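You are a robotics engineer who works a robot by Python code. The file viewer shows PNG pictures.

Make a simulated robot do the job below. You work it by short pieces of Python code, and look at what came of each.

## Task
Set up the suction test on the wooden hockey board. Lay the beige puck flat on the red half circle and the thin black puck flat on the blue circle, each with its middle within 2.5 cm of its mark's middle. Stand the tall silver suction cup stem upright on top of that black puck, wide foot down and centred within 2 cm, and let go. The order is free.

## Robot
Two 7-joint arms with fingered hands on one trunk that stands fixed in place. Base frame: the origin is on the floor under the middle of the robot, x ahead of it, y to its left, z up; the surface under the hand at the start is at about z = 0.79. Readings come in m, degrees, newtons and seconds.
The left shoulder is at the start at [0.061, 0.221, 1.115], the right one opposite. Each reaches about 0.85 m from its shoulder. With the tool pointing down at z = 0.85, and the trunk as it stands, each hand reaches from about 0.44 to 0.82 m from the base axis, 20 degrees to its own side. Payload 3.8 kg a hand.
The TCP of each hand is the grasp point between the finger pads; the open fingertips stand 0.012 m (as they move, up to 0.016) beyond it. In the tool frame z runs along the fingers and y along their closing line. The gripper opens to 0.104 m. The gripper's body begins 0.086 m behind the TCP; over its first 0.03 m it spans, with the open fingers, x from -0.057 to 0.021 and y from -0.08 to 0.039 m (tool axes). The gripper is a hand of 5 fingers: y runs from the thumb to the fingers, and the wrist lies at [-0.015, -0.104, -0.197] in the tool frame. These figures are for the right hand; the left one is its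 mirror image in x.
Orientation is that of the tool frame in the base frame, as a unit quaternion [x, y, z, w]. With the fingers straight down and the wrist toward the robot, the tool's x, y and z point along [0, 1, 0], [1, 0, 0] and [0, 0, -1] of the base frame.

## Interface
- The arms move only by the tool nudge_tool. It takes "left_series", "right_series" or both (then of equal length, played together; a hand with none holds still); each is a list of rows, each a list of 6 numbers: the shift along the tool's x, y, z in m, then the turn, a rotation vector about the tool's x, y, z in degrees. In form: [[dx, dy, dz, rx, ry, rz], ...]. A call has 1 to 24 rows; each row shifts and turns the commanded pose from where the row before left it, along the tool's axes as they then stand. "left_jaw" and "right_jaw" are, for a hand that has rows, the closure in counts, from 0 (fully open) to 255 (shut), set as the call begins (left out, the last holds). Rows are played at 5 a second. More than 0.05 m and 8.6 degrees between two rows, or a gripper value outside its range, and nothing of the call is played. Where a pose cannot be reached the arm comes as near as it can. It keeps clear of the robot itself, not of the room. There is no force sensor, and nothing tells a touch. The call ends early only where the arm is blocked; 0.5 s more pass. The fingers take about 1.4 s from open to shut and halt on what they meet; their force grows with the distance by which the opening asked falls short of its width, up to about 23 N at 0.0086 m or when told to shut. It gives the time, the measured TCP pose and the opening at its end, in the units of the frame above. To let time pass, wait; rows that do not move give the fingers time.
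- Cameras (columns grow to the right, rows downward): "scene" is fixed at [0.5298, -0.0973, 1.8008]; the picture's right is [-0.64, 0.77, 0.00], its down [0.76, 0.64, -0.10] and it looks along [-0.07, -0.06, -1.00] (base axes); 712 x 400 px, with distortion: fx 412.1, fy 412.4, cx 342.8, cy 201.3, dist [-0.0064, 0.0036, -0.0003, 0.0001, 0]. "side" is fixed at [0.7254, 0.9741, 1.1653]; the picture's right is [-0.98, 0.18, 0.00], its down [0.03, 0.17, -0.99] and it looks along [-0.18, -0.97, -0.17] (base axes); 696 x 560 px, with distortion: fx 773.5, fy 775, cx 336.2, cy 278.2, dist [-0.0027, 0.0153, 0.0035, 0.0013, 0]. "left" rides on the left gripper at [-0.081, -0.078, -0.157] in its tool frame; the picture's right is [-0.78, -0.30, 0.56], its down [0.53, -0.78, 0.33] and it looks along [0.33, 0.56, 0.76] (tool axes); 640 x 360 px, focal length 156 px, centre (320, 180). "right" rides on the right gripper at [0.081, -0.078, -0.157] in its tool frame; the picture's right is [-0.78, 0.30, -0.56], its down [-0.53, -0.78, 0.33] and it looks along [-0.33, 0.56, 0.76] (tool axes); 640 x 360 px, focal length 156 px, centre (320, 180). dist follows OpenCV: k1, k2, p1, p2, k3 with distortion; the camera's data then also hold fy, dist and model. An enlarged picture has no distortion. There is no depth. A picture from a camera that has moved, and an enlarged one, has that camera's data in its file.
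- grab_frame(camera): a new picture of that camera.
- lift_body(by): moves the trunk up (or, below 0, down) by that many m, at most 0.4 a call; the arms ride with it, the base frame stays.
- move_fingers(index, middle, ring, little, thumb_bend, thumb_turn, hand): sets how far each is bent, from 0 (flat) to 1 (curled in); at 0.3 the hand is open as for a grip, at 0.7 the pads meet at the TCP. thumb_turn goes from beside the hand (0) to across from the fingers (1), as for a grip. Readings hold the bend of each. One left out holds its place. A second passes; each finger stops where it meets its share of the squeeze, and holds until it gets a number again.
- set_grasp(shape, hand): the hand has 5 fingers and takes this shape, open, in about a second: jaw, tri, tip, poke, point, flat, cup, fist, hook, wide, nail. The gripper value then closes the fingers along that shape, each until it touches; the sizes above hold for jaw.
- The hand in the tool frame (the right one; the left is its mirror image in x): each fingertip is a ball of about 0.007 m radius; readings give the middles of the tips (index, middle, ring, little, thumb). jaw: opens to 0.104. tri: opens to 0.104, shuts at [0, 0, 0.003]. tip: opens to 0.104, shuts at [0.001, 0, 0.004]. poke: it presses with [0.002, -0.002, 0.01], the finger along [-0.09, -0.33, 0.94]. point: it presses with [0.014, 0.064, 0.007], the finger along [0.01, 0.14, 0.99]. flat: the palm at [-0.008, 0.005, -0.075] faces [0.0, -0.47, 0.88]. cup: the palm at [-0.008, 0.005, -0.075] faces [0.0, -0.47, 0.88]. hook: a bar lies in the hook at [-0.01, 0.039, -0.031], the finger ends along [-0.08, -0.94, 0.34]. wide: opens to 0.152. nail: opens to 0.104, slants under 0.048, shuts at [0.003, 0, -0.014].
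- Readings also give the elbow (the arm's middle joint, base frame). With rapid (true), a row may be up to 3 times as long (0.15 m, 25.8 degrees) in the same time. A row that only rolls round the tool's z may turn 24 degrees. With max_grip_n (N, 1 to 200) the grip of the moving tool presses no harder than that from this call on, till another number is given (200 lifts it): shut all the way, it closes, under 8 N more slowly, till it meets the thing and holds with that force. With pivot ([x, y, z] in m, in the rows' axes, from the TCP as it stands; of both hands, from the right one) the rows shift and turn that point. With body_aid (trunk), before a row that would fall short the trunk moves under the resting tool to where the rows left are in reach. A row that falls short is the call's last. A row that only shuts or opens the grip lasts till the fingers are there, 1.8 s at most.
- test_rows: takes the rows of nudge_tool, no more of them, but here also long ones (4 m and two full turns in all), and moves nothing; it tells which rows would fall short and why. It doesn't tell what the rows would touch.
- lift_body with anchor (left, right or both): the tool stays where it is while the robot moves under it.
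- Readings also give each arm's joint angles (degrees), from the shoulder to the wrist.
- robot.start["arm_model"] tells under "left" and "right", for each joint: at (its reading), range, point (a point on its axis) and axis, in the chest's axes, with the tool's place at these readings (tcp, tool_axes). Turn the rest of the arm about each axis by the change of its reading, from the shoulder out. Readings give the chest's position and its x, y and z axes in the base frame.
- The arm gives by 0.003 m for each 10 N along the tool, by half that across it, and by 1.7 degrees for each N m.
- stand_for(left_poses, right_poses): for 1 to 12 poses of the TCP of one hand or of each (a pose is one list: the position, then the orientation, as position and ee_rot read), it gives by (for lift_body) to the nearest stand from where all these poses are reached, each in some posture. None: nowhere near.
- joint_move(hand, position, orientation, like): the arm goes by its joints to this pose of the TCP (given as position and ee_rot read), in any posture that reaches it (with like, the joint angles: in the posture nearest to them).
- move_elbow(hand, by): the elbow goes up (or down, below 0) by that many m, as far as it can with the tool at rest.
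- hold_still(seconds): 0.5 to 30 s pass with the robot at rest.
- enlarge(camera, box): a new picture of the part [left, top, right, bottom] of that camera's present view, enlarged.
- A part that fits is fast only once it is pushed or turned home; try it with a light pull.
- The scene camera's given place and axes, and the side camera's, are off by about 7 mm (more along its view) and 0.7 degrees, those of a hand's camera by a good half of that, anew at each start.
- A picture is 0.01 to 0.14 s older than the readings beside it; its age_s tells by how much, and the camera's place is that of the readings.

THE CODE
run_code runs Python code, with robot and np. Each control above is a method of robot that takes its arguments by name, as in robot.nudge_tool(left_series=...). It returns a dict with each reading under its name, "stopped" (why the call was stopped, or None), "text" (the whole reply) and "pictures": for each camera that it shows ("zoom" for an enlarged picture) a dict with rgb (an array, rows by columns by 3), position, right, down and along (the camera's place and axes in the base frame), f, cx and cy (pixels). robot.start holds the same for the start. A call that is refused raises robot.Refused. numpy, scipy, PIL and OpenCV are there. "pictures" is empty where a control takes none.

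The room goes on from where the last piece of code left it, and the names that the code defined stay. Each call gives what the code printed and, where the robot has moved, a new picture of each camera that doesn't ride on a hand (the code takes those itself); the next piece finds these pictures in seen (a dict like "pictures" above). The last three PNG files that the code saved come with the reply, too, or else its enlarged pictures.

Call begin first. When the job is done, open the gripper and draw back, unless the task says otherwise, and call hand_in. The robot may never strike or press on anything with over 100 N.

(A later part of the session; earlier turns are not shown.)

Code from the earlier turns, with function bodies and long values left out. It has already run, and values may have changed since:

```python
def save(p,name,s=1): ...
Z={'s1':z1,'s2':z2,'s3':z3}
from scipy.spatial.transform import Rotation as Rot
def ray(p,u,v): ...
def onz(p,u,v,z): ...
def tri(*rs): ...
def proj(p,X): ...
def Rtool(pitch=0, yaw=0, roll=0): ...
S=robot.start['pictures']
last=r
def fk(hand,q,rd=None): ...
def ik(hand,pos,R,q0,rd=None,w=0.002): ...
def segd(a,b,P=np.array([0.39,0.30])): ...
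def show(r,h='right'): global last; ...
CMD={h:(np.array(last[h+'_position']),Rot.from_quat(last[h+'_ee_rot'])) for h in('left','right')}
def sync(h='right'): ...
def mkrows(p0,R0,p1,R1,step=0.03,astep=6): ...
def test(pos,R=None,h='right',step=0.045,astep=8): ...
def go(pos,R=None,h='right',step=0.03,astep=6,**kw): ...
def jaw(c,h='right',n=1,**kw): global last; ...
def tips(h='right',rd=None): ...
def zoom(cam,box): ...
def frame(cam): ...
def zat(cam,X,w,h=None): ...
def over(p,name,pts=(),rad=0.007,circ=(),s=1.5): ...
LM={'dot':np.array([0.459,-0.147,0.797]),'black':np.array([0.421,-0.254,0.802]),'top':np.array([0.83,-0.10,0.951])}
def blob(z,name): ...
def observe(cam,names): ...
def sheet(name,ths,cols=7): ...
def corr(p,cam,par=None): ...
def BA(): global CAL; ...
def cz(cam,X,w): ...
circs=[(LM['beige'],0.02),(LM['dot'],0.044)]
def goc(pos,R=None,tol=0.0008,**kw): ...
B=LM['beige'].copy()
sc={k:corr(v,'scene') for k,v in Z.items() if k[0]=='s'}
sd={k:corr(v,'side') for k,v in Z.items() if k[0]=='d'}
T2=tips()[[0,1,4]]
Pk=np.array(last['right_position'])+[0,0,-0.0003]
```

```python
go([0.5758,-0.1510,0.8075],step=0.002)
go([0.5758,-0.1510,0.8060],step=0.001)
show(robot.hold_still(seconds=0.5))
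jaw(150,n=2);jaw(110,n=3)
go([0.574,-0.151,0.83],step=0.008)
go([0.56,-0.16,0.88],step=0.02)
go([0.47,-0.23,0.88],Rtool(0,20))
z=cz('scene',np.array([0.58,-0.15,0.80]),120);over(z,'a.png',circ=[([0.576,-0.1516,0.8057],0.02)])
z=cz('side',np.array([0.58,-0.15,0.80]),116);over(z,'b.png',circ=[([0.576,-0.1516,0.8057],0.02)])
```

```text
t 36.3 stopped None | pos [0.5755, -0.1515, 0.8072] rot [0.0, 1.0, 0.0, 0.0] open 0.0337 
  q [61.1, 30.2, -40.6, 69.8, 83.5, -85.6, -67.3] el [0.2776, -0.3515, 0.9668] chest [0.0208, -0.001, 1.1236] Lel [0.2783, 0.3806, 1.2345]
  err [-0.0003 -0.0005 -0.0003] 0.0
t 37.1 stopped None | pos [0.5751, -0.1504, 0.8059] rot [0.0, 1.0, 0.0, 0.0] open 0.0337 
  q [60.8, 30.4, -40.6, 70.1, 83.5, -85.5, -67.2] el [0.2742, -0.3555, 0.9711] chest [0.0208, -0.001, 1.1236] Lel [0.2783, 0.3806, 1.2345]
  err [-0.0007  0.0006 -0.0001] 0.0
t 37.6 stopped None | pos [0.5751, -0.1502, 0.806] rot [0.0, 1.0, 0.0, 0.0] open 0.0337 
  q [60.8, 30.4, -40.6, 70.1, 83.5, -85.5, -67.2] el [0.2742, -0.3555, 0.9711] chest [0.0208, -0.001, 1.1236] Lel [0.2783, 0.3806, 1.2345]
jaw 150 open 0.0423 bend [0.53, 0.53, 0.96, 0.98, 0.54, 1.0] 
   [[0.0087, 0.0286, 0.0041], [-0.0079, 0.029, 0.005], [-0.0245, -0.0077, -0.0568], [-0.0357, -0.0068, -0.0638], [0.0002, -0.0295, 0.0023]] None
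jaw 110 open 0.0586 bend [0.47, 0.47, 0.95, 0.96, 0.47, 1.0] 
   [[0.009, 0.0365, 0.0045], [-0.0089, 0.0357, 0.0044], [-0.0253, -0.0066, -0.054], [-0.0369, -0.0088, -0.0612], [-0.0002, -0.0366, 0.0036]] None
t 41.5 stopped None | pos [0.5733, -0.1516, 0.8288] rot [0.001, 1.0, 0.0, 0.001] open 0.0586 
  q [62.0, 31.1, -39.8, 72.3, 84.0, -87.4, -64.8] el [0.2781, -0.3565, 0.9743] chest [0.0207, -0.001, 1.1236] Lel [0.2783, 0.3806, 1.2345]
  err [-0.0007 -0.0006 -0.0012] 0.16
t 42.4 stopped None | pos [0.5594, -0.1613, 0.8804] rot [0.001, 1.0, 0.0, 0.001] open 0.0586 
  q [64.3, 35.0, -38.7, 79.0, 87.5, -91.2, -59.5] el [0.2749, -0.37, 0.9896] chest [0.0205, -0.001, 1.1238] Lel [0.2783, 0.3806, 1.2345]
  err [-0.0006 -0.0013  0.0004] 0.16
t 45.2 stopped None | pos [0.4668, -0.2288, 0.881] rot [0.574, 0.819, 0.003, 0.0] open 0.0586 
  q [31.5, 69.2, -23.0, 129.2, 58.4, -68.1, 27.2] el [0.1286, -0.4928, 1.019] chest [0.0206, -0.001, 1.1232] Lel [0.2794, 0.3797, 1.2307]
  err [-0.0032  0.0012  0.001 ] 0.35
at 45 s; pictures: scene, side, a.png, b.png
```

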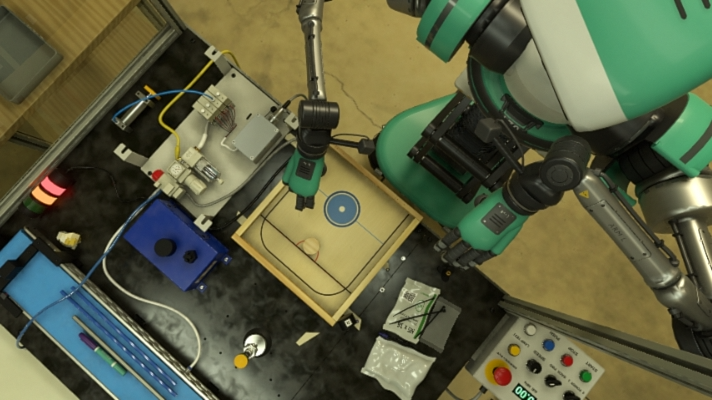

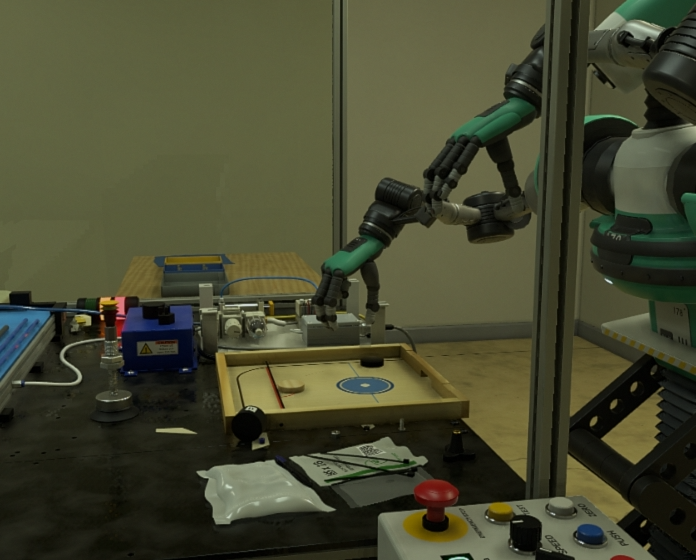

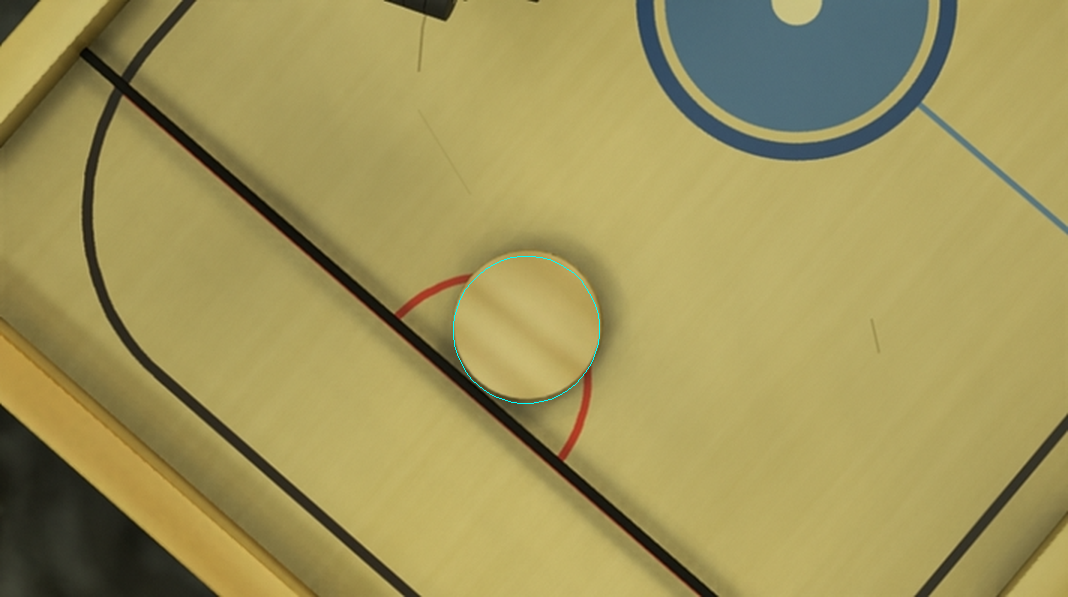

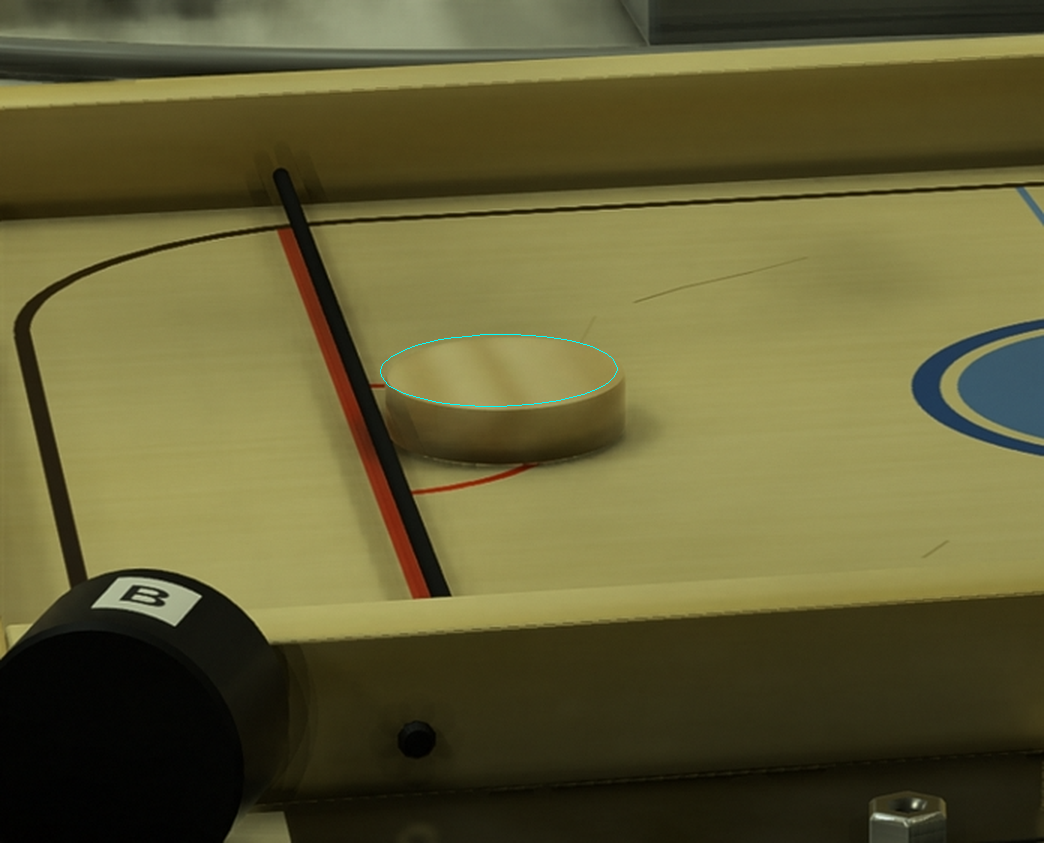

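```python
print('inner corner floor',onz(sd['d1'],438,180,0.7955),' top',tri(ray(sd['d1'],438,112),ray(corr(Z['s5'],'scene'),790/1.5,362/1.5)))
K=LM['black'].copy();K[2]=0.8057
z=cz('left',K,116);over(z,'a.png',circ=[(K,0.02)]);Z['l1']=z
jaw(122,n=2)
print(test([K[0],K[1],0.806],Rtool(0,18))['text'][:300])
go([K[0],K[1],0.87],Rtool(0,18))
go([K[0],K[1],0.835],step=0.012)
show(robot.hold_still(seconds=0.5))
T2=tips()[[0,1,4]];print(T2)
Tl=T2-[0,0,0.029]
z=cz('right',K,150);over(z,'b.png',list(T2)+list(Tl),circ=[(K,0.02)]);Z['r2']=z
over(cz('side',K+[0,0,0.02],116),'c.png',list(T2)+list(Tl),circ=[(K,0.02)])
```

```text
inner corner floor [ 0.3619 -0.2969  0.7955]  top (array([ 0.3608, -0.2981,  0.8165]), array([0.0011, 0.0011]))
jaw 122 open 0.0541 bend [0.49, 0.49, 0.95, 0.96, 0.49, 1.0] 
   [[0.0092, 0.0335, 0.0046], [-0.0086, 0.0341, 0.004], [-0.0253, -0.0066, -0.054], [-0.0358, -0.008, -0.061], [-0.0007, -0.0346, 0.0025]] None
every row is in reach
right fingertips at the last pose, as now bent (base frame): [[0.45, -0.244, 0.802], [0.455, -0.26, 0.802], [0.421, -0.289, 0.861], [0.424, -0.3, 0.867], [0.387, -0.274, 0.803]]
t 47.1 stopped None | pos [0.4203, -0.2628, 0.8705] rot [0.587, 0.81, 0.001, 0.0] open 0.0539 
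  q [15.1, 99.2, -19.5, 136.4, 62.2, -42.2, 40.3] el [0.0818, -0.5094, 1.1603] chest [0.0186, 0.0012, 1.128] Lel [0.2758, 0.3825, 1.2349]
  err [-0.0012  0.0001  0.0005] 0.18
t 48.2 stopped None | pos [0.4225, -0.2621, 0.8359] rot [0.587, 0.81, 0.0, 0.001] open 0.0539 
  q [13.1, 95.1, -21.9, 135.3, 55.2, -42.0, 41.5] el [0.0864, -0.5121, 1.1325] chest [0.0219, -0.0007, 1.1235] Lel [0.2802, 0.3835, 1.2282]
  err [0.001  0.0008 0.0009] 0.18
t 48.7 stopped None | pos [0.4223, -0.2621, 0.8359] rot [0.587, 0.81, 0.0, 0.001] open 0.0539 
  q [13.1, 95.1, -22.0, 135.4, 55.2, -42.0, 41.6] el [0.0864, -0.5121, 1.1325] chest [0.0218, -0.0007, 1.1235] Lel [0.2802, 0.3835, 1.2282]
[[ 0.4513 -0.2429  0.8313]
 [ 0.4582 -0.2591  0.8321]
 [ 0.3896 -0.2735  0.8334]]
at 49 s; pictures: scene, side, a.png, b.png, c.png
```

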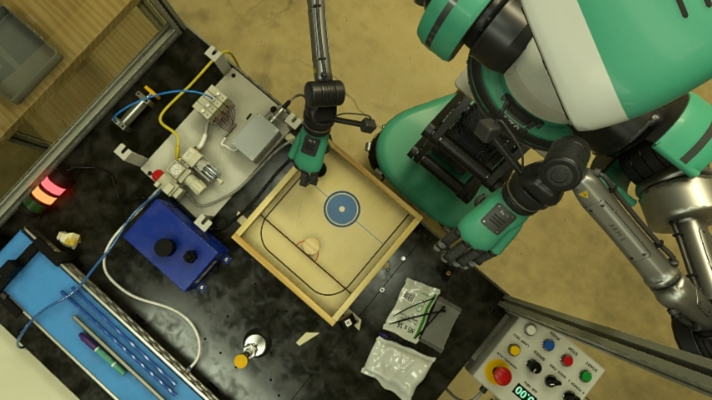

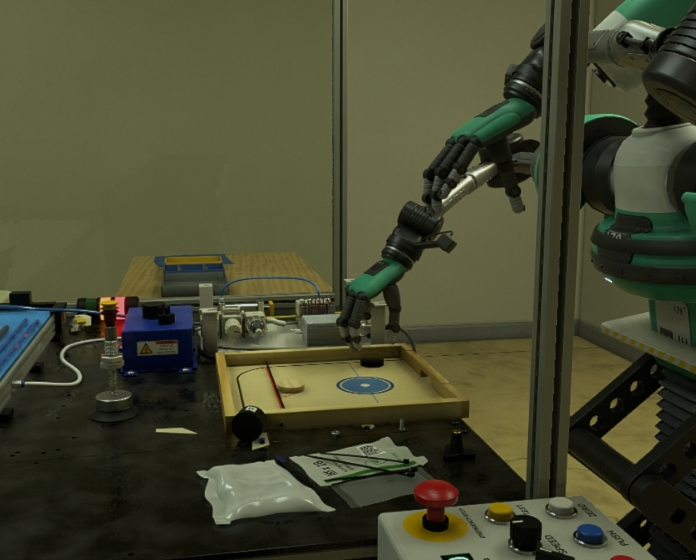

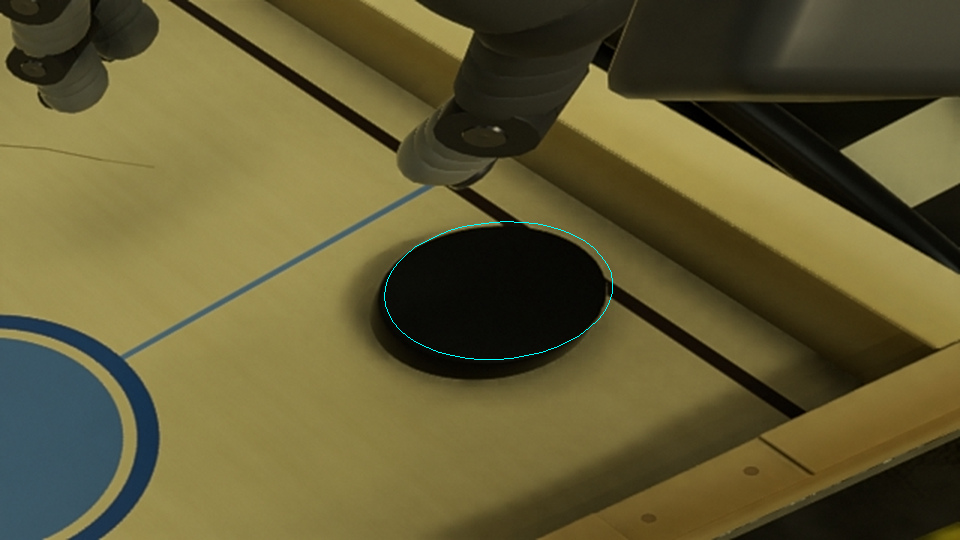

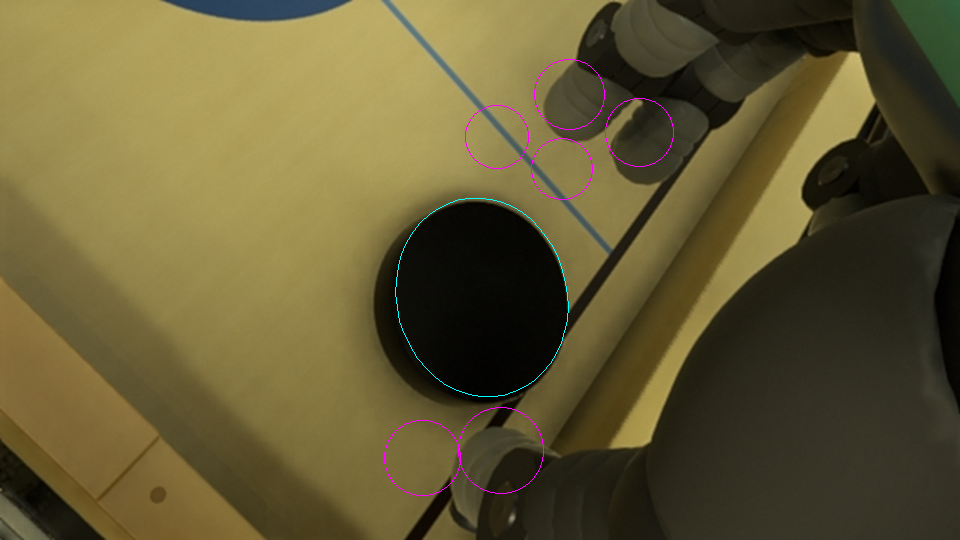

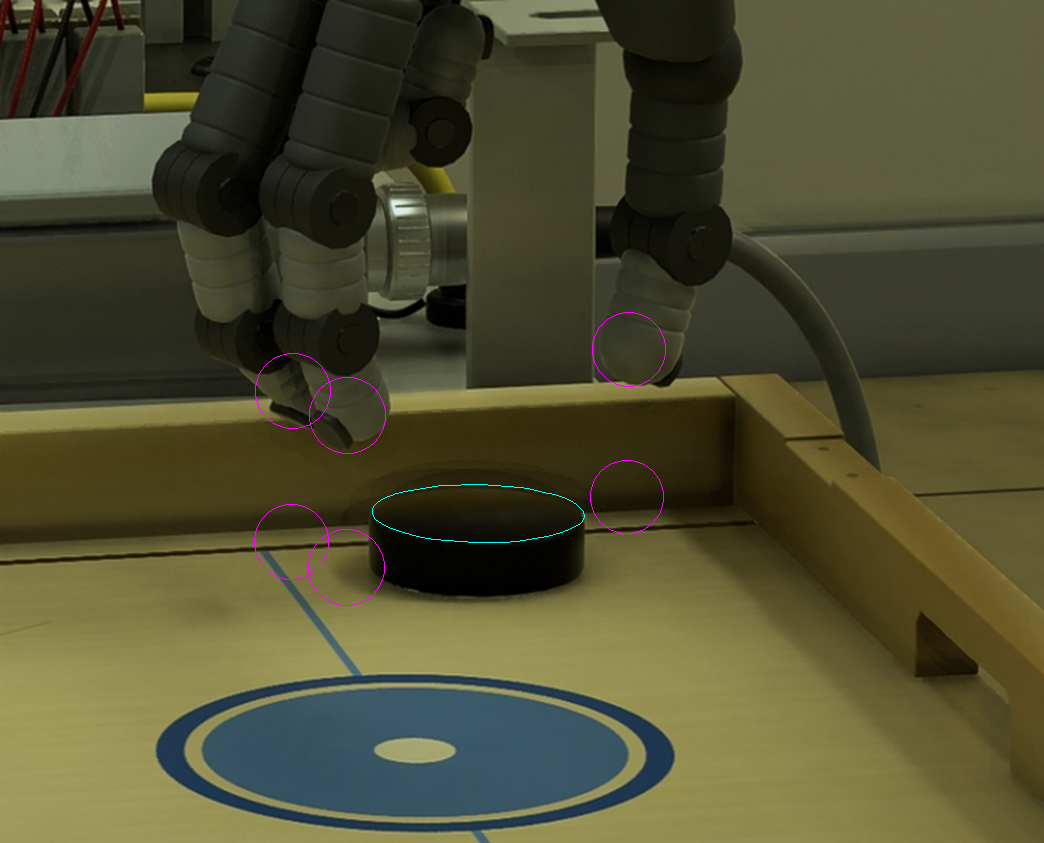

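```python
s5=corr(Z['s5'],'scene')
br,_=tri(ray(s5,710/1.5,315/1.5),ray(corr(S['side'],'side'),380,303));print('bracket',br,_)
br2,_=tri(ray(s5,478/1.5,577/1.5),ray(corr(S['side'],'side'),209,309));print('bracket2',br2,_)
assert br[1]<-0.36
go([0.4213,-0.2627,0.812],step=0.005)
go([0.4213,-0.2627,0.8062],step=0.002)
show(robot.hold_still(seconds=0.5))
jaw(255,n=1,max_grip_n=8)
jaw(255,n=2,max_grip_n=8)
show(last)
go([0.4213,-0.2627,0.83],step=0.006)
T2=tips()[[0,1,4]];print(T2)
Pk=np.array(last['right_position'])+[0,0,-0.0003]
over(cz('right',Pk,130),'b.png',T2,circ=[(Pk,0.02)])
over(cz('side',Pk,116),'c.png',T2,circ=[(Pk,0.02)])
```

```text
bracket [ 0.3834 -0.3666  0.8795] [0.0007 0.0007]
bracket2 [ 0.6895 -0.3662  0.8795] [0.0009 0.0009]
t 49.9 stopped None | pos [0.4203, -0.2641, 0.8133] rot [0.587, 0.81, 0.0, 0.001] open 0.0539 
  q [11.3, 91.3, -23.5, 133.7, 50.4, -42.0, 41.4] el [0.0856, -0.513, 1.1128] chest [0.0218, -0.0007, 1.1235] Lel [0.2802, 0.3835, 1.2282]
  err [-0.001  -0.0014  0.0013] 0.18
t 50.8 stopped None | pos [0.4209, -0.2623, 0.8055] rot [0.587, 0.81, 0.0, 0.001] open 0.0539 
  q [10.9, 90.0, -23.8, 133.3, 49.2, -42.3, 41.2] el [0.0851, -0.5124, 1.1067] chest [0.0218, -0.0007, 1.1235] Lel [0.2802, 0.3835, 1.2282]
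  err [-0.0004  0.0004 -0.0007] 0.18
t 51.3 stopped None | pos [0.4209, -0.2622, 0.8056] rot [0.587, 0.81, 0.0, 0.001] open 0.0539 
  q [10.9, 90.0, -23.8, 133.3, 49.2, -42.3, 41.3] el [0.0851, -0.5124, 1.1067] chest [0.0218, -0.0007, 1.1235] Lel [0.2802, 0.3835, 1.2282]
jaw 255 open 0.0337 bend [0.57, 0.57, 0.96, 0.97, 0.56, 1.0] 
   [[0.0084, 0.0229, 0.0036], [-0.0081, 0.0241, 0.0043], [-0.0257, -0.0067, -0.0571], [-0.037, -0.0085, -0.063], [0.0, -0.0263, 0.0032]] None
jaw 255 open 0.033 bend [0.58, 0.58, 1.0, 1.0, 0.56, 1.0] 
   [[0.0084, 0.0229, 0.0036], [-0.0079, 0.0238, 0.0044], [-0.0246, -0.0074, -0.0642], [-0.036, -0.006, -0.0688], [0.0, -0.0263, 0.0032]] None
t 53.5 stopped None | pos [0.4209, -0.2622, 0.8056] rot [0.587, 0.81, 0.0, 0.001] open 0.033 
  q [10.9, 90.0, -23.8, 133.3, 49.2, -42.3, 41.3] el [0.0851, -0.5124, 1.1067] chest [0.0218, -0.0007, 1.1235] Lel [0.2802, 0.3835, 1.2282]
t 54.8 stopped None | pos [0.4205, -0.2624, 0.8304] rot [0.587, 0.81, 0.001, 0.001] open 0.0334 
  q [12.7, 94.6, -22.4, 135.1, 54.0, -41.7, 41.8] el [0.0889, -0.5137, 1.1307] chest [0.0217, -0.0006, 1.1235] Lel [0.2802, 0.3835, 1.2282]
  err [-0.0008  0.0003  0.0004] 0.21
[[ 0.4386 -0.2467  0.827 ]
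 [ 0.4456 -0.2625  0.8261]
 [ 0.3955 -0.2706  0.8271]]
at 55 s; pictures: scene, side, b.png, c.png
```

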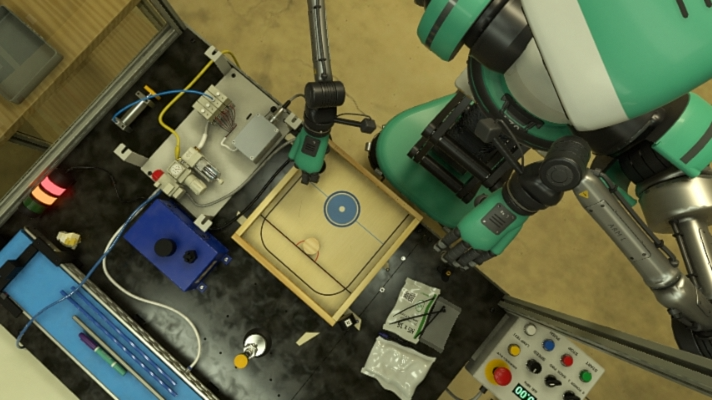

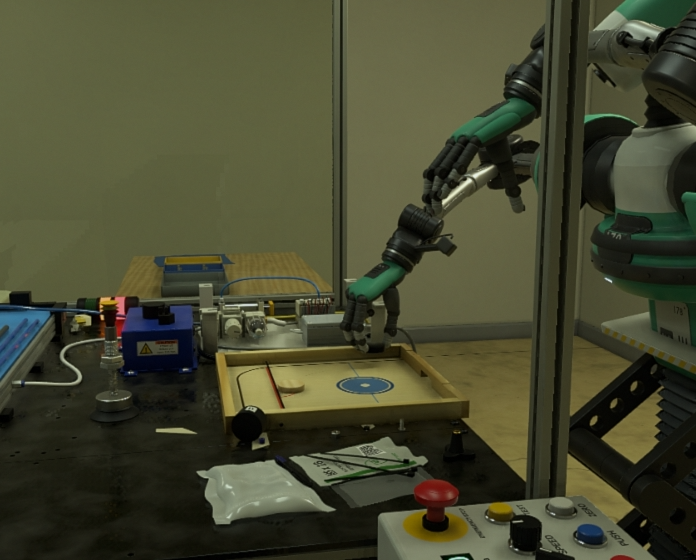

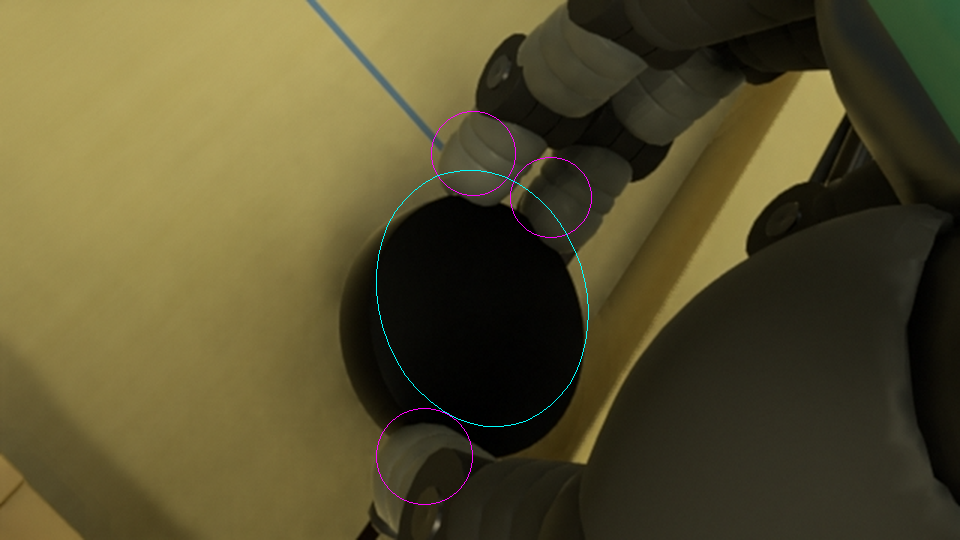

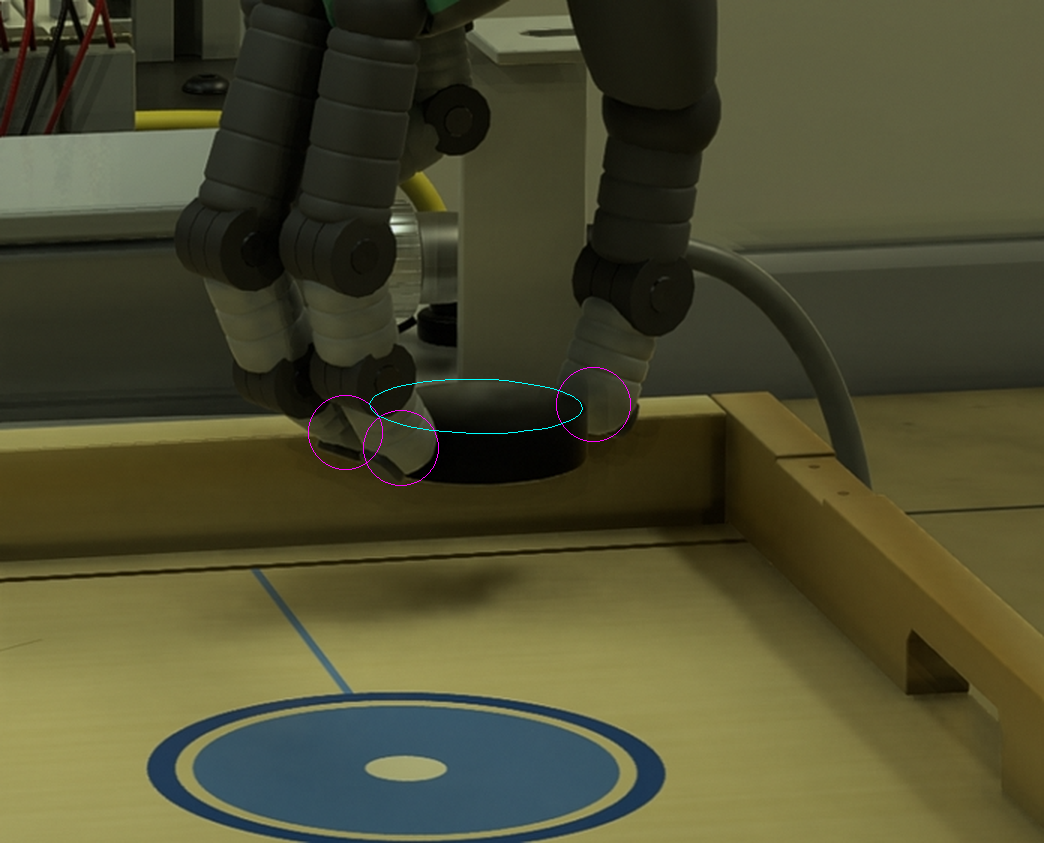

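```python
D=LM['dot']
print(test([D[0],D[1],0.83],Rtool(0,45))['text'][:60])
go([0.44,-0.22,0.835],Rtool(0,25),step=0.012)
go([D[0]+0.0005,D[1]+0.0005,0.83],Rtool(0,45),step=0.015)
go([D[0]+0.0005,D[1]+0.0005,0.811],step=0.005)
go([D[0]+0.0005,D[1]+0.0005,0.8060],step=0.0015)
show(robot.hold_still(seconds=0.5))
jaw(150,n=2);jaw(110,n=3)
go([D[0],D[1],0.83],step=0.008)
go([D[0],D[1],0.88],step=0.02)
go([0.54,-0.22,0.93],Rtool(0,45))
z=cz('scene',D,120);over(z,'a.png',circ=[([D[0],D[1],0.8057],0.02)])
z=cz('side',D,116);over(z,'b.png',circ=[([D[0],D[1],0.8057],0.02)])
```

```text
every row is in reach
right fingertips at the last pose, as 
t 56.1 stopped None | pos [0.44, -0.2212, 0.8346] rot [0.538, 0.843, 0.0, 0.0] open 0.0328 
  q [19.8, 72.6, -21.4, 132.2, 55.1, -59.2, 25.1] el [0.1053, -0.4957, 1.0227] chest [0.0211, -0.0001, 1.1225] Lel [0.2802, 0.3835, 1.2282]
  err [ 0.     -0.0012 -0.0004] 0.09
t 57.6 stopped None | pos [0.4567, -0.1541, 0.8305] rot [0.385, 0.923, 0.001, -0.001] open 0.0328 
  q [34.4, 56.3, -32.6, 123.9, 60.7, -66.3, 2.3] el [0.1587, -0.4532, 0.9657] chest [0.0213, -0.0, 1.1225] Lel [0.2802, 0.3835, 1.2282]
  err [-0.0024 -0.0001  0.0005] 0.33
t 58.8 stopped None | pos [0.4577, -0.1553, 0.8106] rot [0.386, 0.923, 0.002, -0.001] open 0.0321 
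  q [32.4, 56.2, -33.4, 122.7, 59.1, -63.7, 1.4] el [0.1487, -0.4532, 0.9593] chest [0.021, -0.0002, 1.1225] Lel [0.2802, 0.3835, 1.2282]
  err [-0.0014 -0.0013 -0.0004] 0.47
t 59.9 stopped None | pos [0.4571, -0.1543, 0.8077] rot [0.386, 0.923, 0.002, -0.001] open 0.0326 
  q [31.9, 56.1, -33.7, 122.4, 58.6, -63.1, 1.2] el [0.1504, -0.4515, 0.9603] chest [0.021, -0.0001, 1.1225] Lel [0.2802, 0.3835, 1.2282]
  err [-0.002  -0.0003  0.0017] 0.47
t 60.4 stopped None | pos [0.4571, -0.1544, 0.8077] rot [0.386, 0.923, 0.002, -0.001] open 0.0326 
  q [31.9, 56.1, -33.7, 122.4, 58.6, -63.1, 1.2] el [0.1504, -0.4515, 0.9603] chest [0.0209, -0.0001, 1.1225] Lel [0.2802, 0.3835, 1.2282]
jaw 150 open 0.0429 bend [0.54, 0.53, 0.97, 0.97, 0.54, 1.0] 
   [[0.0095, 0.0274, 0.0045], [-0.0077, 0.0287, 0.0042], [-0.0242, -0.0071, -0.0574], [-0.0368, -0.008, -0.063], [0.0001, -0.0292, 0.0023]] None
jaw 110 open 0.0567 bend [0.48, 0.47, 0.95, 0.96, 0.49, 1.0] 
   [[0.0088, 0.0361, 0.0038], [-0.0082, 0.0358, 0.0044], [-0.0245, -0.0061, -0.0559], [-0.0366, -0.0084, -0.063], [-0.0002, -0.0371, 0.0028]] None
t 64.4 stopped None | pos [0.4573, -0.1552, 0.8305] rot [0.386, 0.923, 0.002, -0.001] open 0.0567 
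  q [34.0, 56.7, -32.3, 124.0, 60.8, -65.9, 2.3] el [0.1535, -0.4599, 0.9676] chest [0.0211, -0.0001, 1.1225] Lel [0.2802, 0.3835, 1.2282]
  err [-0.0013 -0.0007  0.0005] 0.47
t 65.6 stopped None | pos [0.4555, -0.1555, 0.88] rot [0.386, 0.923, 0.002, -0.001] open 0.0567 
  q [39.4, 57.0, -29.6, 126.1, 65.7, -72.4, 4.2] el [0.1691, -0.4579, 0.9786] chest [0.0211, -0.0002, 1.1225] Lel [0.2802, 0.3835, 1.2282]
  err [-0.0031 -0.001   0.    ] 0.47
t 66.9 stopped None | pos [0.5406, -0.2204, 0.9294] rot [0.385, 0.923, 0.001, -0.002] open 0.0567 
  q [53.0, 52.4, -27.8, 105.2, 75.0, -79.5, -11.2] el [0.2076, -0.4421, 0.9951] chest [0.0213, -0.0002, 1.1225] Lel [0.2802, 0.3835, 1.2282]
  err [ 0.0006 -0.0004 -0.0006] 0.38
at 67 s; pictures: scene, side, a.png, b.png
```

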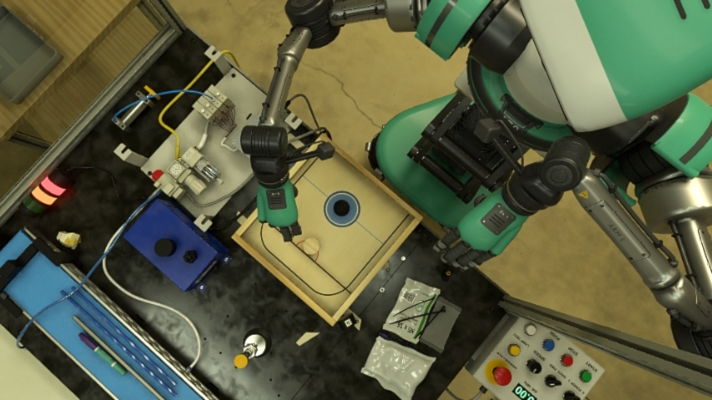

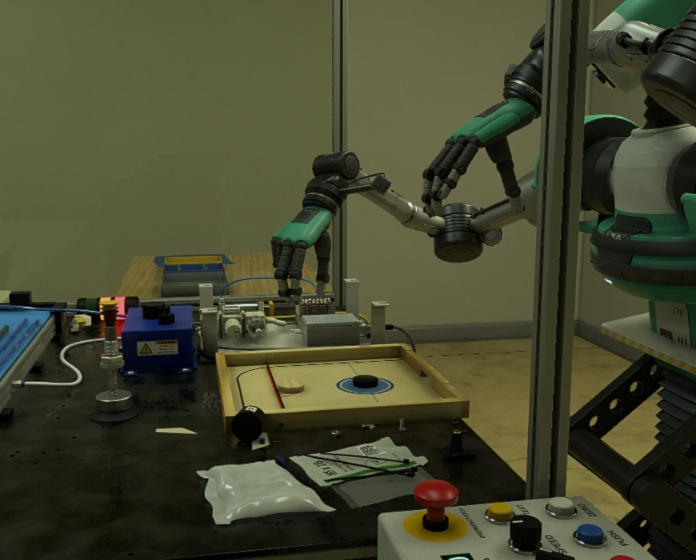

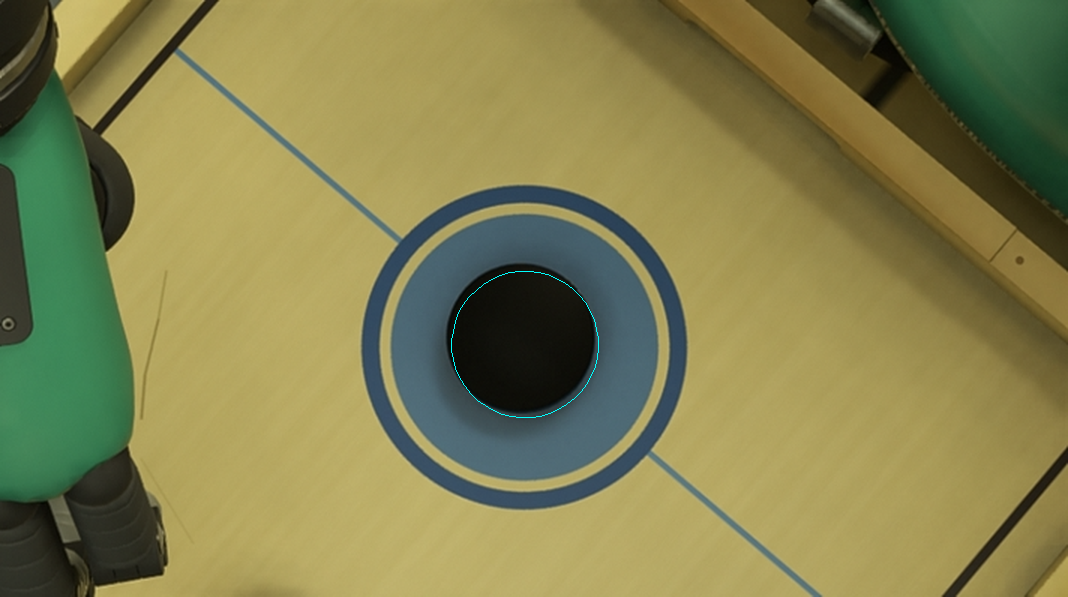

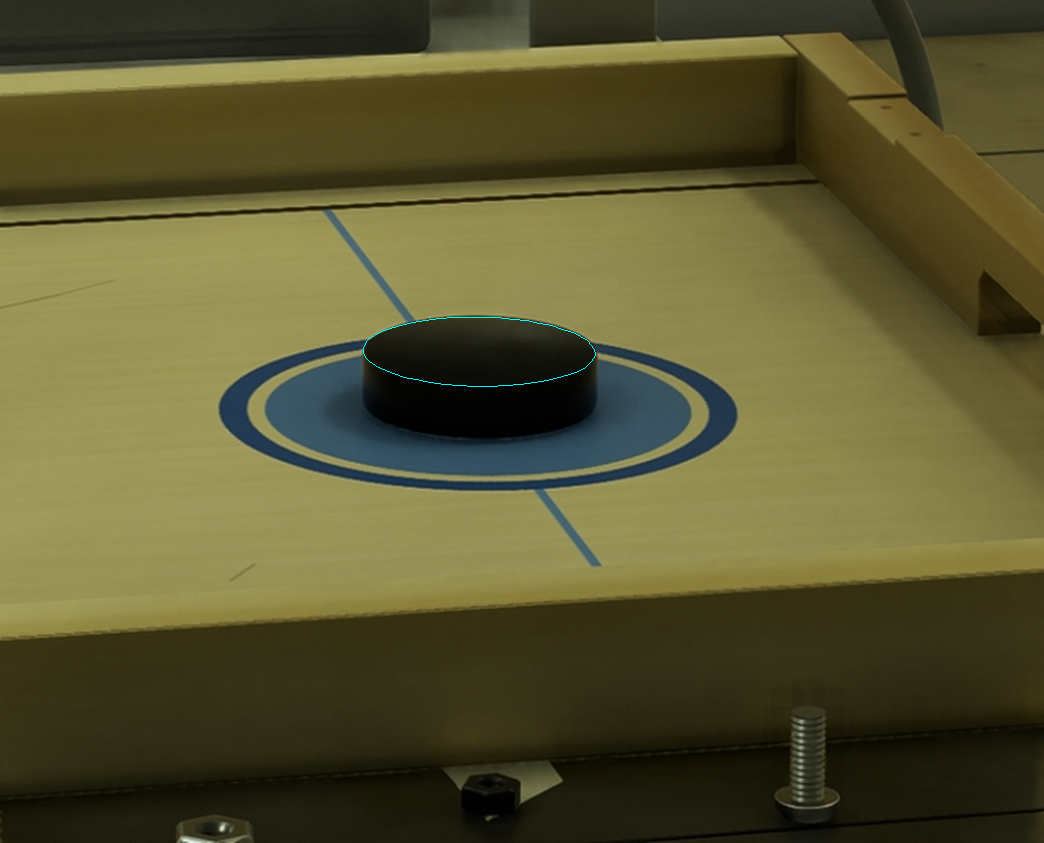

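```python
ST=LM['top'].copy()
def axispt(p,u,v,c=None):
    c=ST if c is None else c
    o,d=ray(p,u,v);t=((c-o)[:2]@d[:2])/(d[:2]@d[:2]);return o+t*d
for nme,(u1,u2,v) in dict(top=(281,365,33),bell=(300,355,95),hexTop=(304,352,128),hexBot=(305,355,188),thrTop=(305,360,192),thrBot=(307,362,246),nut1=(291,379,258),nut2=(286,386,293),spring=(320,358,315),disc=(267,419,418),discB=(270,420,452),foot=(242,452,495)).items():
    a=axispt(sd['d3'],u1,v);b=axispt(sd['d3'],u2,v);print(nme,(a+b)/2,round(np.linalg.norm(a-b),4))
print('foot',tri(ray(sc['s3'],269,187),ray(sd['d3'],347,495)),'disc',tri(ray(sc['s3'],257,199),ray(sd['d3'],343,418)))
def Rside(yaw,pitch=0):
    y_,p_=np.radians([yaw,pitch])
    z=np.array([np.cos(y_)*np.cos(p_),np.sin(y_)*np.cos(p_),-np.sin(p_)]);y=np.array([np.sin(y_),-np.cos(y_),0]);x=np.cross(y,z)
    return Rot.from_matrix(np.array([x,y,z]).T)
qn=np.array(last['right_joint angles'])
for pitch in (0,10,20,30):
  for yaw in (20,30,40,50,60):
    q,e,ea=ik('right',np.array([0.832,-0.102,0.90]),Rside(yaw,pitch),np.array([60,30,-30,40,0,0,0.]))
    p,R,pts=fk('right',q)
    print(pitch,yaw,np.round(q),round(e,4),round(ea,1),'el',pts[3],'wr',pts[5])
for pitch in (0,15):
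  for yaw in (35,50,65,80):
    q,e,ea=ik('right',np.array([0.458,-0.156,0.916]),Rside(yaw,pitch),np.array([0,40,-20,120,0,0,0.]))
    p,R,pts=fk('right',q)
    print(pitch,yaw,np.round(q),round(e,4),round(ea,1),'el',pts[3],'wr',pts[5])
```

```text
top [ 0.8317 -0.1017  0.9497] 0.0264
bell [ 0.8313 -0.1019  0.9288] 0.0174
hexTop [ 0.8316 -0.1019  0.9177] 0.0152
hexBot [ 0.8319 -0.1018  0.8973] 0.0159
thrTop [ 0.8311 -0.1019  0.8959] 0.0175
thrBot [ 0.8313 -0.1019  0.8775] 0.0175
nut1 [ 0.8313 -0.1018  0.8734] 0.0281
nut2 [ 0.8315 -0.1017  0.8614] 0.032
spring [ 0.8309 -0.1019  0.8537] 0.0122
disc [ 0.831  -0.1014  0.8181] 0.049
discB [ 0.8308 -0.1014  0.8062] 0.0485
foot [ 0.8306 -0.1009  0.7913] 0.068
foot (array([ 0.8311, -0.1011,  0.7913]), array([0.0001, 0.0001])) disc (array([ 0.831 , -0.1016,  0.818 ]), array([0.0002, 0.0002]))
0 20 [ 62. -19.  16.  29.  47.  28.  21.] 0.0 0.0 el [ 0.2984 -0.135   0.9671] wr [ 0.6109 -0.0713  0.8851]
0 30 [ 57. -16.  14.  38.  42.  13.  27.] 0.0 0.0 el [ 0.2872 -0.146   0.9452] wr [ 0.6089 -0.1102  0.8851]
0 40 [57. -6. -4. 39. 43.  6. 45.] 0.0 0.0 el [ 0.291  -0.1888  0.9371] wr [ 0.6137 -0.1488  0.8851]
0 50 [ 65.   8. -41.  33.  43.  10.  85.] 0.0 0.0 el [ 0.3111 -0.2447  0.9649] wr [ 0.6251 -0.1859  0.8851]
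0 60 [ 75.   5. -53.  11.   5.  25. 133.] 0.0025 0.5 el [ 0.3333 -0.2209  1.0076] wr [ 0.6397 -0.2193  0.8871]
10 20 [ 60. -21.  15.  39.  79.  25. -18.] 0.0 0.0 el [ 0.2886 -0.1238  0.9589] wr [ 0.6113 -0.0712  0.9195]
10 30 [ 56. -11.  -2.  46. 116.  19. -37.] 0.0001 0.0 el [ 0.2851 -0.1653  0.9353] wr [ 0.6093 -0.11    0.9194]
10 40 [ 58. -19.  25.  47.  12. -10.  41.] 0.0 0.0 el [ 0.2861 -0.1386  0.9471] wr [ 0.614  -0.1485  0.9195]
10 50 [ 58.  -2.  -4.  43.  44. -12.  41.] 0.0 0.0 el [ 0.2979 -0.2095  0.9436] wr [ 0.6254 -0.1856  0.9195]
10 60 [ 66.  -3.  12.  29.  70. -26.  -1.] 0.0 0.0 el [ 0.319  -0.2099  0.9774] wr [ 0.6431 -0.2203  0.9196]
20 20 [ 62.  -8. -20.  42. -50. -42. 143.] 0.0 0.0 el [ 0.3045 -0.1719  0.9603] wr [ 0.6172 -0.069   0.9534]
20 30 [ 58. -17.   9.  49. -48. -26. 110.] 0.0 0.0 el [ 0.2874 -0.1421  0.9473] wr [ 0.6148 -0.1068  0.9534]
20 40 [ 59. -19.  23.  50. -15. -21.  62.] 0.0 0.0 el [ 0.2898 -0.1353  0.954 ] wr [ 0.6189 -0.1444  0.9534]
20 50 [ 60.  -6.   4.  46.  17. -24.  53.] 0.0 0.0 el [ 0.3005 -0.1924  0.9493] wr [ 0.6295 -0.1808  0.9534]
20 60 [ 66.   0.  -3.  36.  51. -26.  27.] 0.0 0.0 el [ 0.3177 -0.2219  0.9745] wr [ 0.6463 -0.2147  0.9534]
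30 20 [ 67.  -9. -19.  40. -40. -49. 129.] 0.0 0.0 el [ 0.3156 -0.1669  0.9813] wr [ 0.6287 -0.0649  0.9856]
30 30 [ 62. -11.  -4.  47. -36. -39. 106.] 0.0 0.0 el [ 0.303  -0.1637  0.9609] wr [ 0.6253 -0.1007  0.9856]
30 40 [ 61. -12.   5.  49. -20. -34.  79.] 0.0 0.0 el [ 0.3013 -0.1646  0.9579] wr [ 0.6282 -0.1366  0.9856]
30 50 [ 63.  -5.   0.  46.   6. -33.  61.] 0.0 0.0 el [ 0.3096 -0.194   0.963 ] wr [ 0.6374 -0.1714  0.9857]
30 60 [ 68.   0.  -6.  37.  33. -33.  41.] 0.0 0.0 el [ 0.3235 -0.2205  0.9856] wr [ 0.6524 -0.2042  0.9857]
0 35 [-28. -18.  -4. 138.  30. -13.  44.] 0.0 0.0 el [-0.0876 -0.1291  0.8795] wr [ 0.2365 -0.1836  0.901 ]
0 50 [-23.   7.   2. 136.  44. -16.  54.] 0.0 0.0 el [-0.0748 -0.2562  0.8576] wr [ 0.2512 -0.2399  0.901 ]
0 65 [-20.  45.  -1. 131.  64.  -0.  63.] 0.0 0.0 el [-0.0185 -0.4281  0.923 ] wr [ 0.2799 -0.2906  0.901 ]
0 80 [ -0.  77. -25. 122.  49.  22.  99.] 0.0 0.0 el [ 0.0727 -0.5029  1.0342] wr [ 0.3208 -0.3321  0.901 ]
15 35 [-25. -21.  -6. 142.   1. -27.  59.] 0.0107 2.0 el [-0.0718 -0.1139  0.8766] wr [ 0.2452 -0.1793  0.9375]
15 50 [-19.   2.   4. 142.  27. -36.  60.] 0.0047 1.0 el [-0.057  -0.2335  0.847 ] wr [ 0.2569 -0.2402  0.9464]
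15 65 [-17.  26.   8. 137.  52. -34.  58.] 0.0 0.0 el [-0.031  -0.352   0.8693] wr [ 0.2811 -0.288   0.9526]
15 80 [-10.  36.  10. 128.  84. -38.  36.] 0.0 0.0 el [ 0.0059 -0.3988  0.8885] wr [ 0.3213 -0.3293  0.9526]
at 67 s; pictures: none, as the robot has not moved
```

```python
ST=np.array([0.8313,-0.1018,0.895])
PK=np.array([0.4583,-0.1560,0.8057])
def path_rows(wps,step=0.2,astep=40):
    p0,R0=CMD['right'];rows=[]
    for p,R in wps:
        p=np.array(p,float);rows+=mkrows(p0,R0,p,R,step,astep);p0,R0=p,R
    return rows
PIT=15
Rg=Rside(50,PIT);Rp=Rside(68,PIT)
ah=np.array([np.cos(np.radians(50)),np.sin(np.radians(50)),0])
wps=[([0.60,-0.2,0.98],Rtool(0,45)),([0.68,-0.18,0.98],Rg),(ST-0.08*ah+[0,0,0.02],Rg),(ST,Rg),(ST+[0,0,0.06],Rg),([0.458,-0.156,0.955],Rp),([0.458,-0.156,0.91],Rp),([0.43,-0.225,0.92],Rp)]
for n in range(2,len(wps)+1):
    print(n,robot.test_rows(right_series=path_rows(wps[:n]))['text'].split('right fingertips')[0])
```

```text
2 every row is in reach

3 every row is in reach

4 every row is in reach

5 every row is in reach

6 every row is in reach

7 every row is in reach

8 every row is in reach
at 67 s; pictures: scene, side
```

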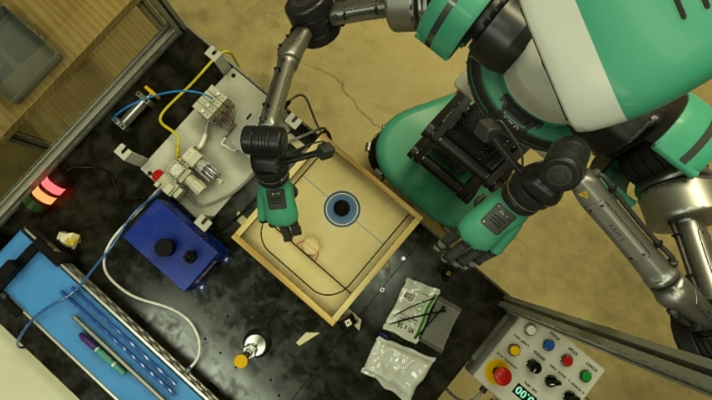

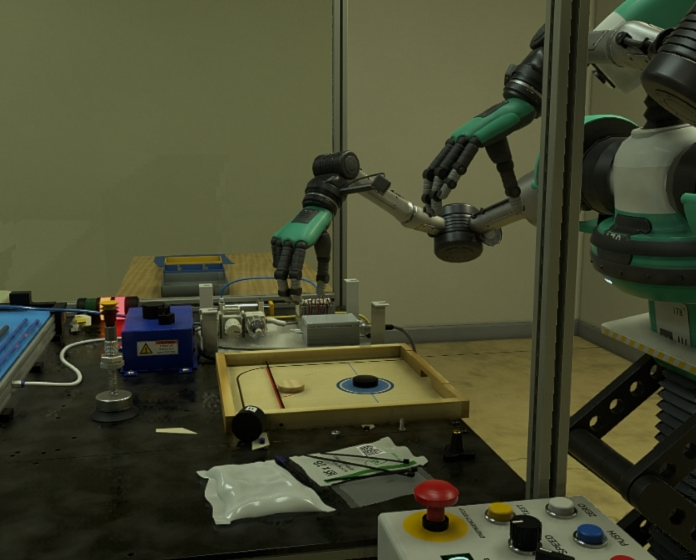

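```python
go([0.60,-0.2,0.98],Rtool(0,45))
go([0.68,-0.18,0.98],Rg,astep=5)
p,R,pts=fk('right',last['right_joint angles']);print(pts[3],pts[5])
```

```text
t 68.0 stopped None | pos [0.5992, -0.2008, 0.9807] rot [0.386, 0.923, 0.002, -0.001] open 0.0567 
  q [69.0, 40.5, -33.1, 89.4, 71.6, -86.0, -13.6] el [0.271, -0.3985, 1.0164] chest [0.021, -0.0004, 1.1225] Lel [0.2802, 0.3835, 1.2282]
  err [-0.0008 -0.0008  0.0007] 0.47
t 73.0 stopped None | pos [0.6801, -0.179, 0.9802] rot [0.72, 0.333, 0.551, -0.258] open 0.0569 
  q [30.6, 16.5, -4.6, 104.8, 22.9, -45.1, 78.8] el [0.1839, -0.3045, 0.863] chest [0.0213, -0.0003, 1.1221] Lel [0.2783, 0.3793, 1.2288]
  err [0.0001 0.001  0.0002] 0.31
[ 0.1858 -0.302   0.8625] [ 0.4733 -0.2613  1.0178]
at 73 s; pictures: scene, side
```

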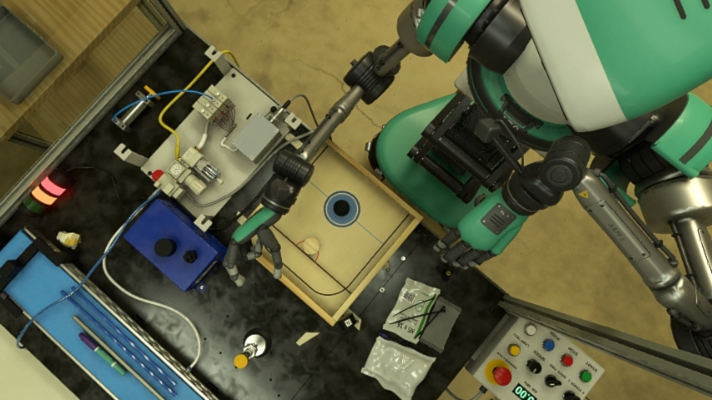

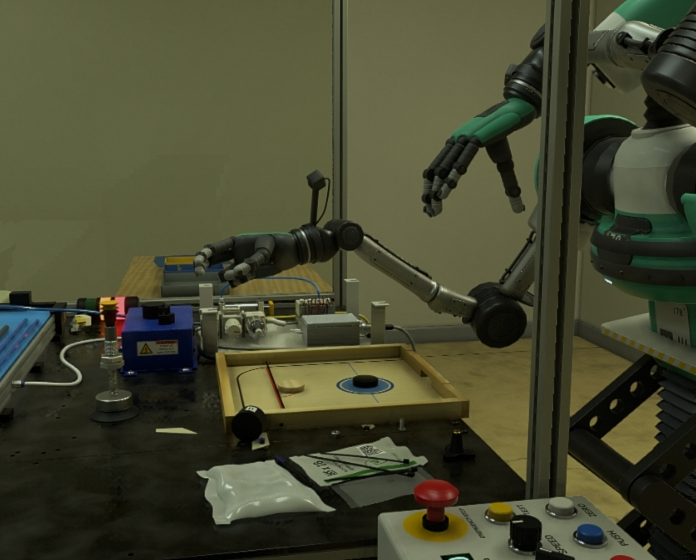

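```python
pre=ST-0.07*ah
go([pre[0],pre[1],0.95],step=0.02)
go(pre+[0,0,0.001],step=0.012)
show(robot.hold_still(seconds=0.5))
T2=tips()[[0,1,4]];print(T2)
stc=[([ST[0],ST[1],0.9497],0.0132),([ST[0],ST[1],0.818],0.0245),([ST[0],ST[1],0.7913],0.034),([ST[0],ST[1],0.896],0.0088)]
over(cz('right',ST-[0,0,0.02],240),'a.png',T2,circ=stc)
over(cz('side',ST-[0.04,0,0.02],200),'b.png',T2,circ=stc)
over(cz('scene',ST-[0.03,0.03,0],140),'c.png',T2,circ=stc)
```

```text
t 74.7 stopped None | pos [0.786, -0.1554, 0.9509] rot [0.72, 0.333, 0.552, -0.257] open 0.0569 
  q [49.4, 13.3, -14.4, 72.5, 24.3, -30.4, 77.0] el [0.2659, -0.2803, 0.9116] chest [0.0212, -0.0001, 1.1222] Lel [0.2783, 0.3793, 1.2288]
  err [-0.0003  0.      0.0009] 0.29
t 76.1 stopped None | pos [0.785, -0.1555, 0.8965] rot [0.72, 0.333, 0.552, -0.257] open 0.0569 
  q [46.6, 12.9, -15.6, 67.5, 26.5, -22.7, 74.2] el [0.2533, -0.2769, 0.9027] chest [0.0213, -0.0001, 1.1222] Lel [0.2783, 0.3793, 1.2288]
  err [-0.0013 -0.0001  0.0005] 0.29
t 76.6 stopped None | pos [0.785, -0.1555, 0.8967] rot [0.721, 0.333, 0.551, -0.257] open 0.0569 
  q [46.6, 12.9, -15.6, 67.5, 26.5, -22.7, 74.2] el [0.2533, -0.2769, 0.9027] chest [0.0213, -0.0001, 1.1222] Lel [0.2783, 0.3793, 1.2288]
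[[ 0.8164 -0.1743  0.9041]
 [ 0.8137 -0.177   0.8875]
 [ 0.7584 -0.1295  0.8959]]
at 77 s; pictures: scene, side, a.png, b.png, c.png
```

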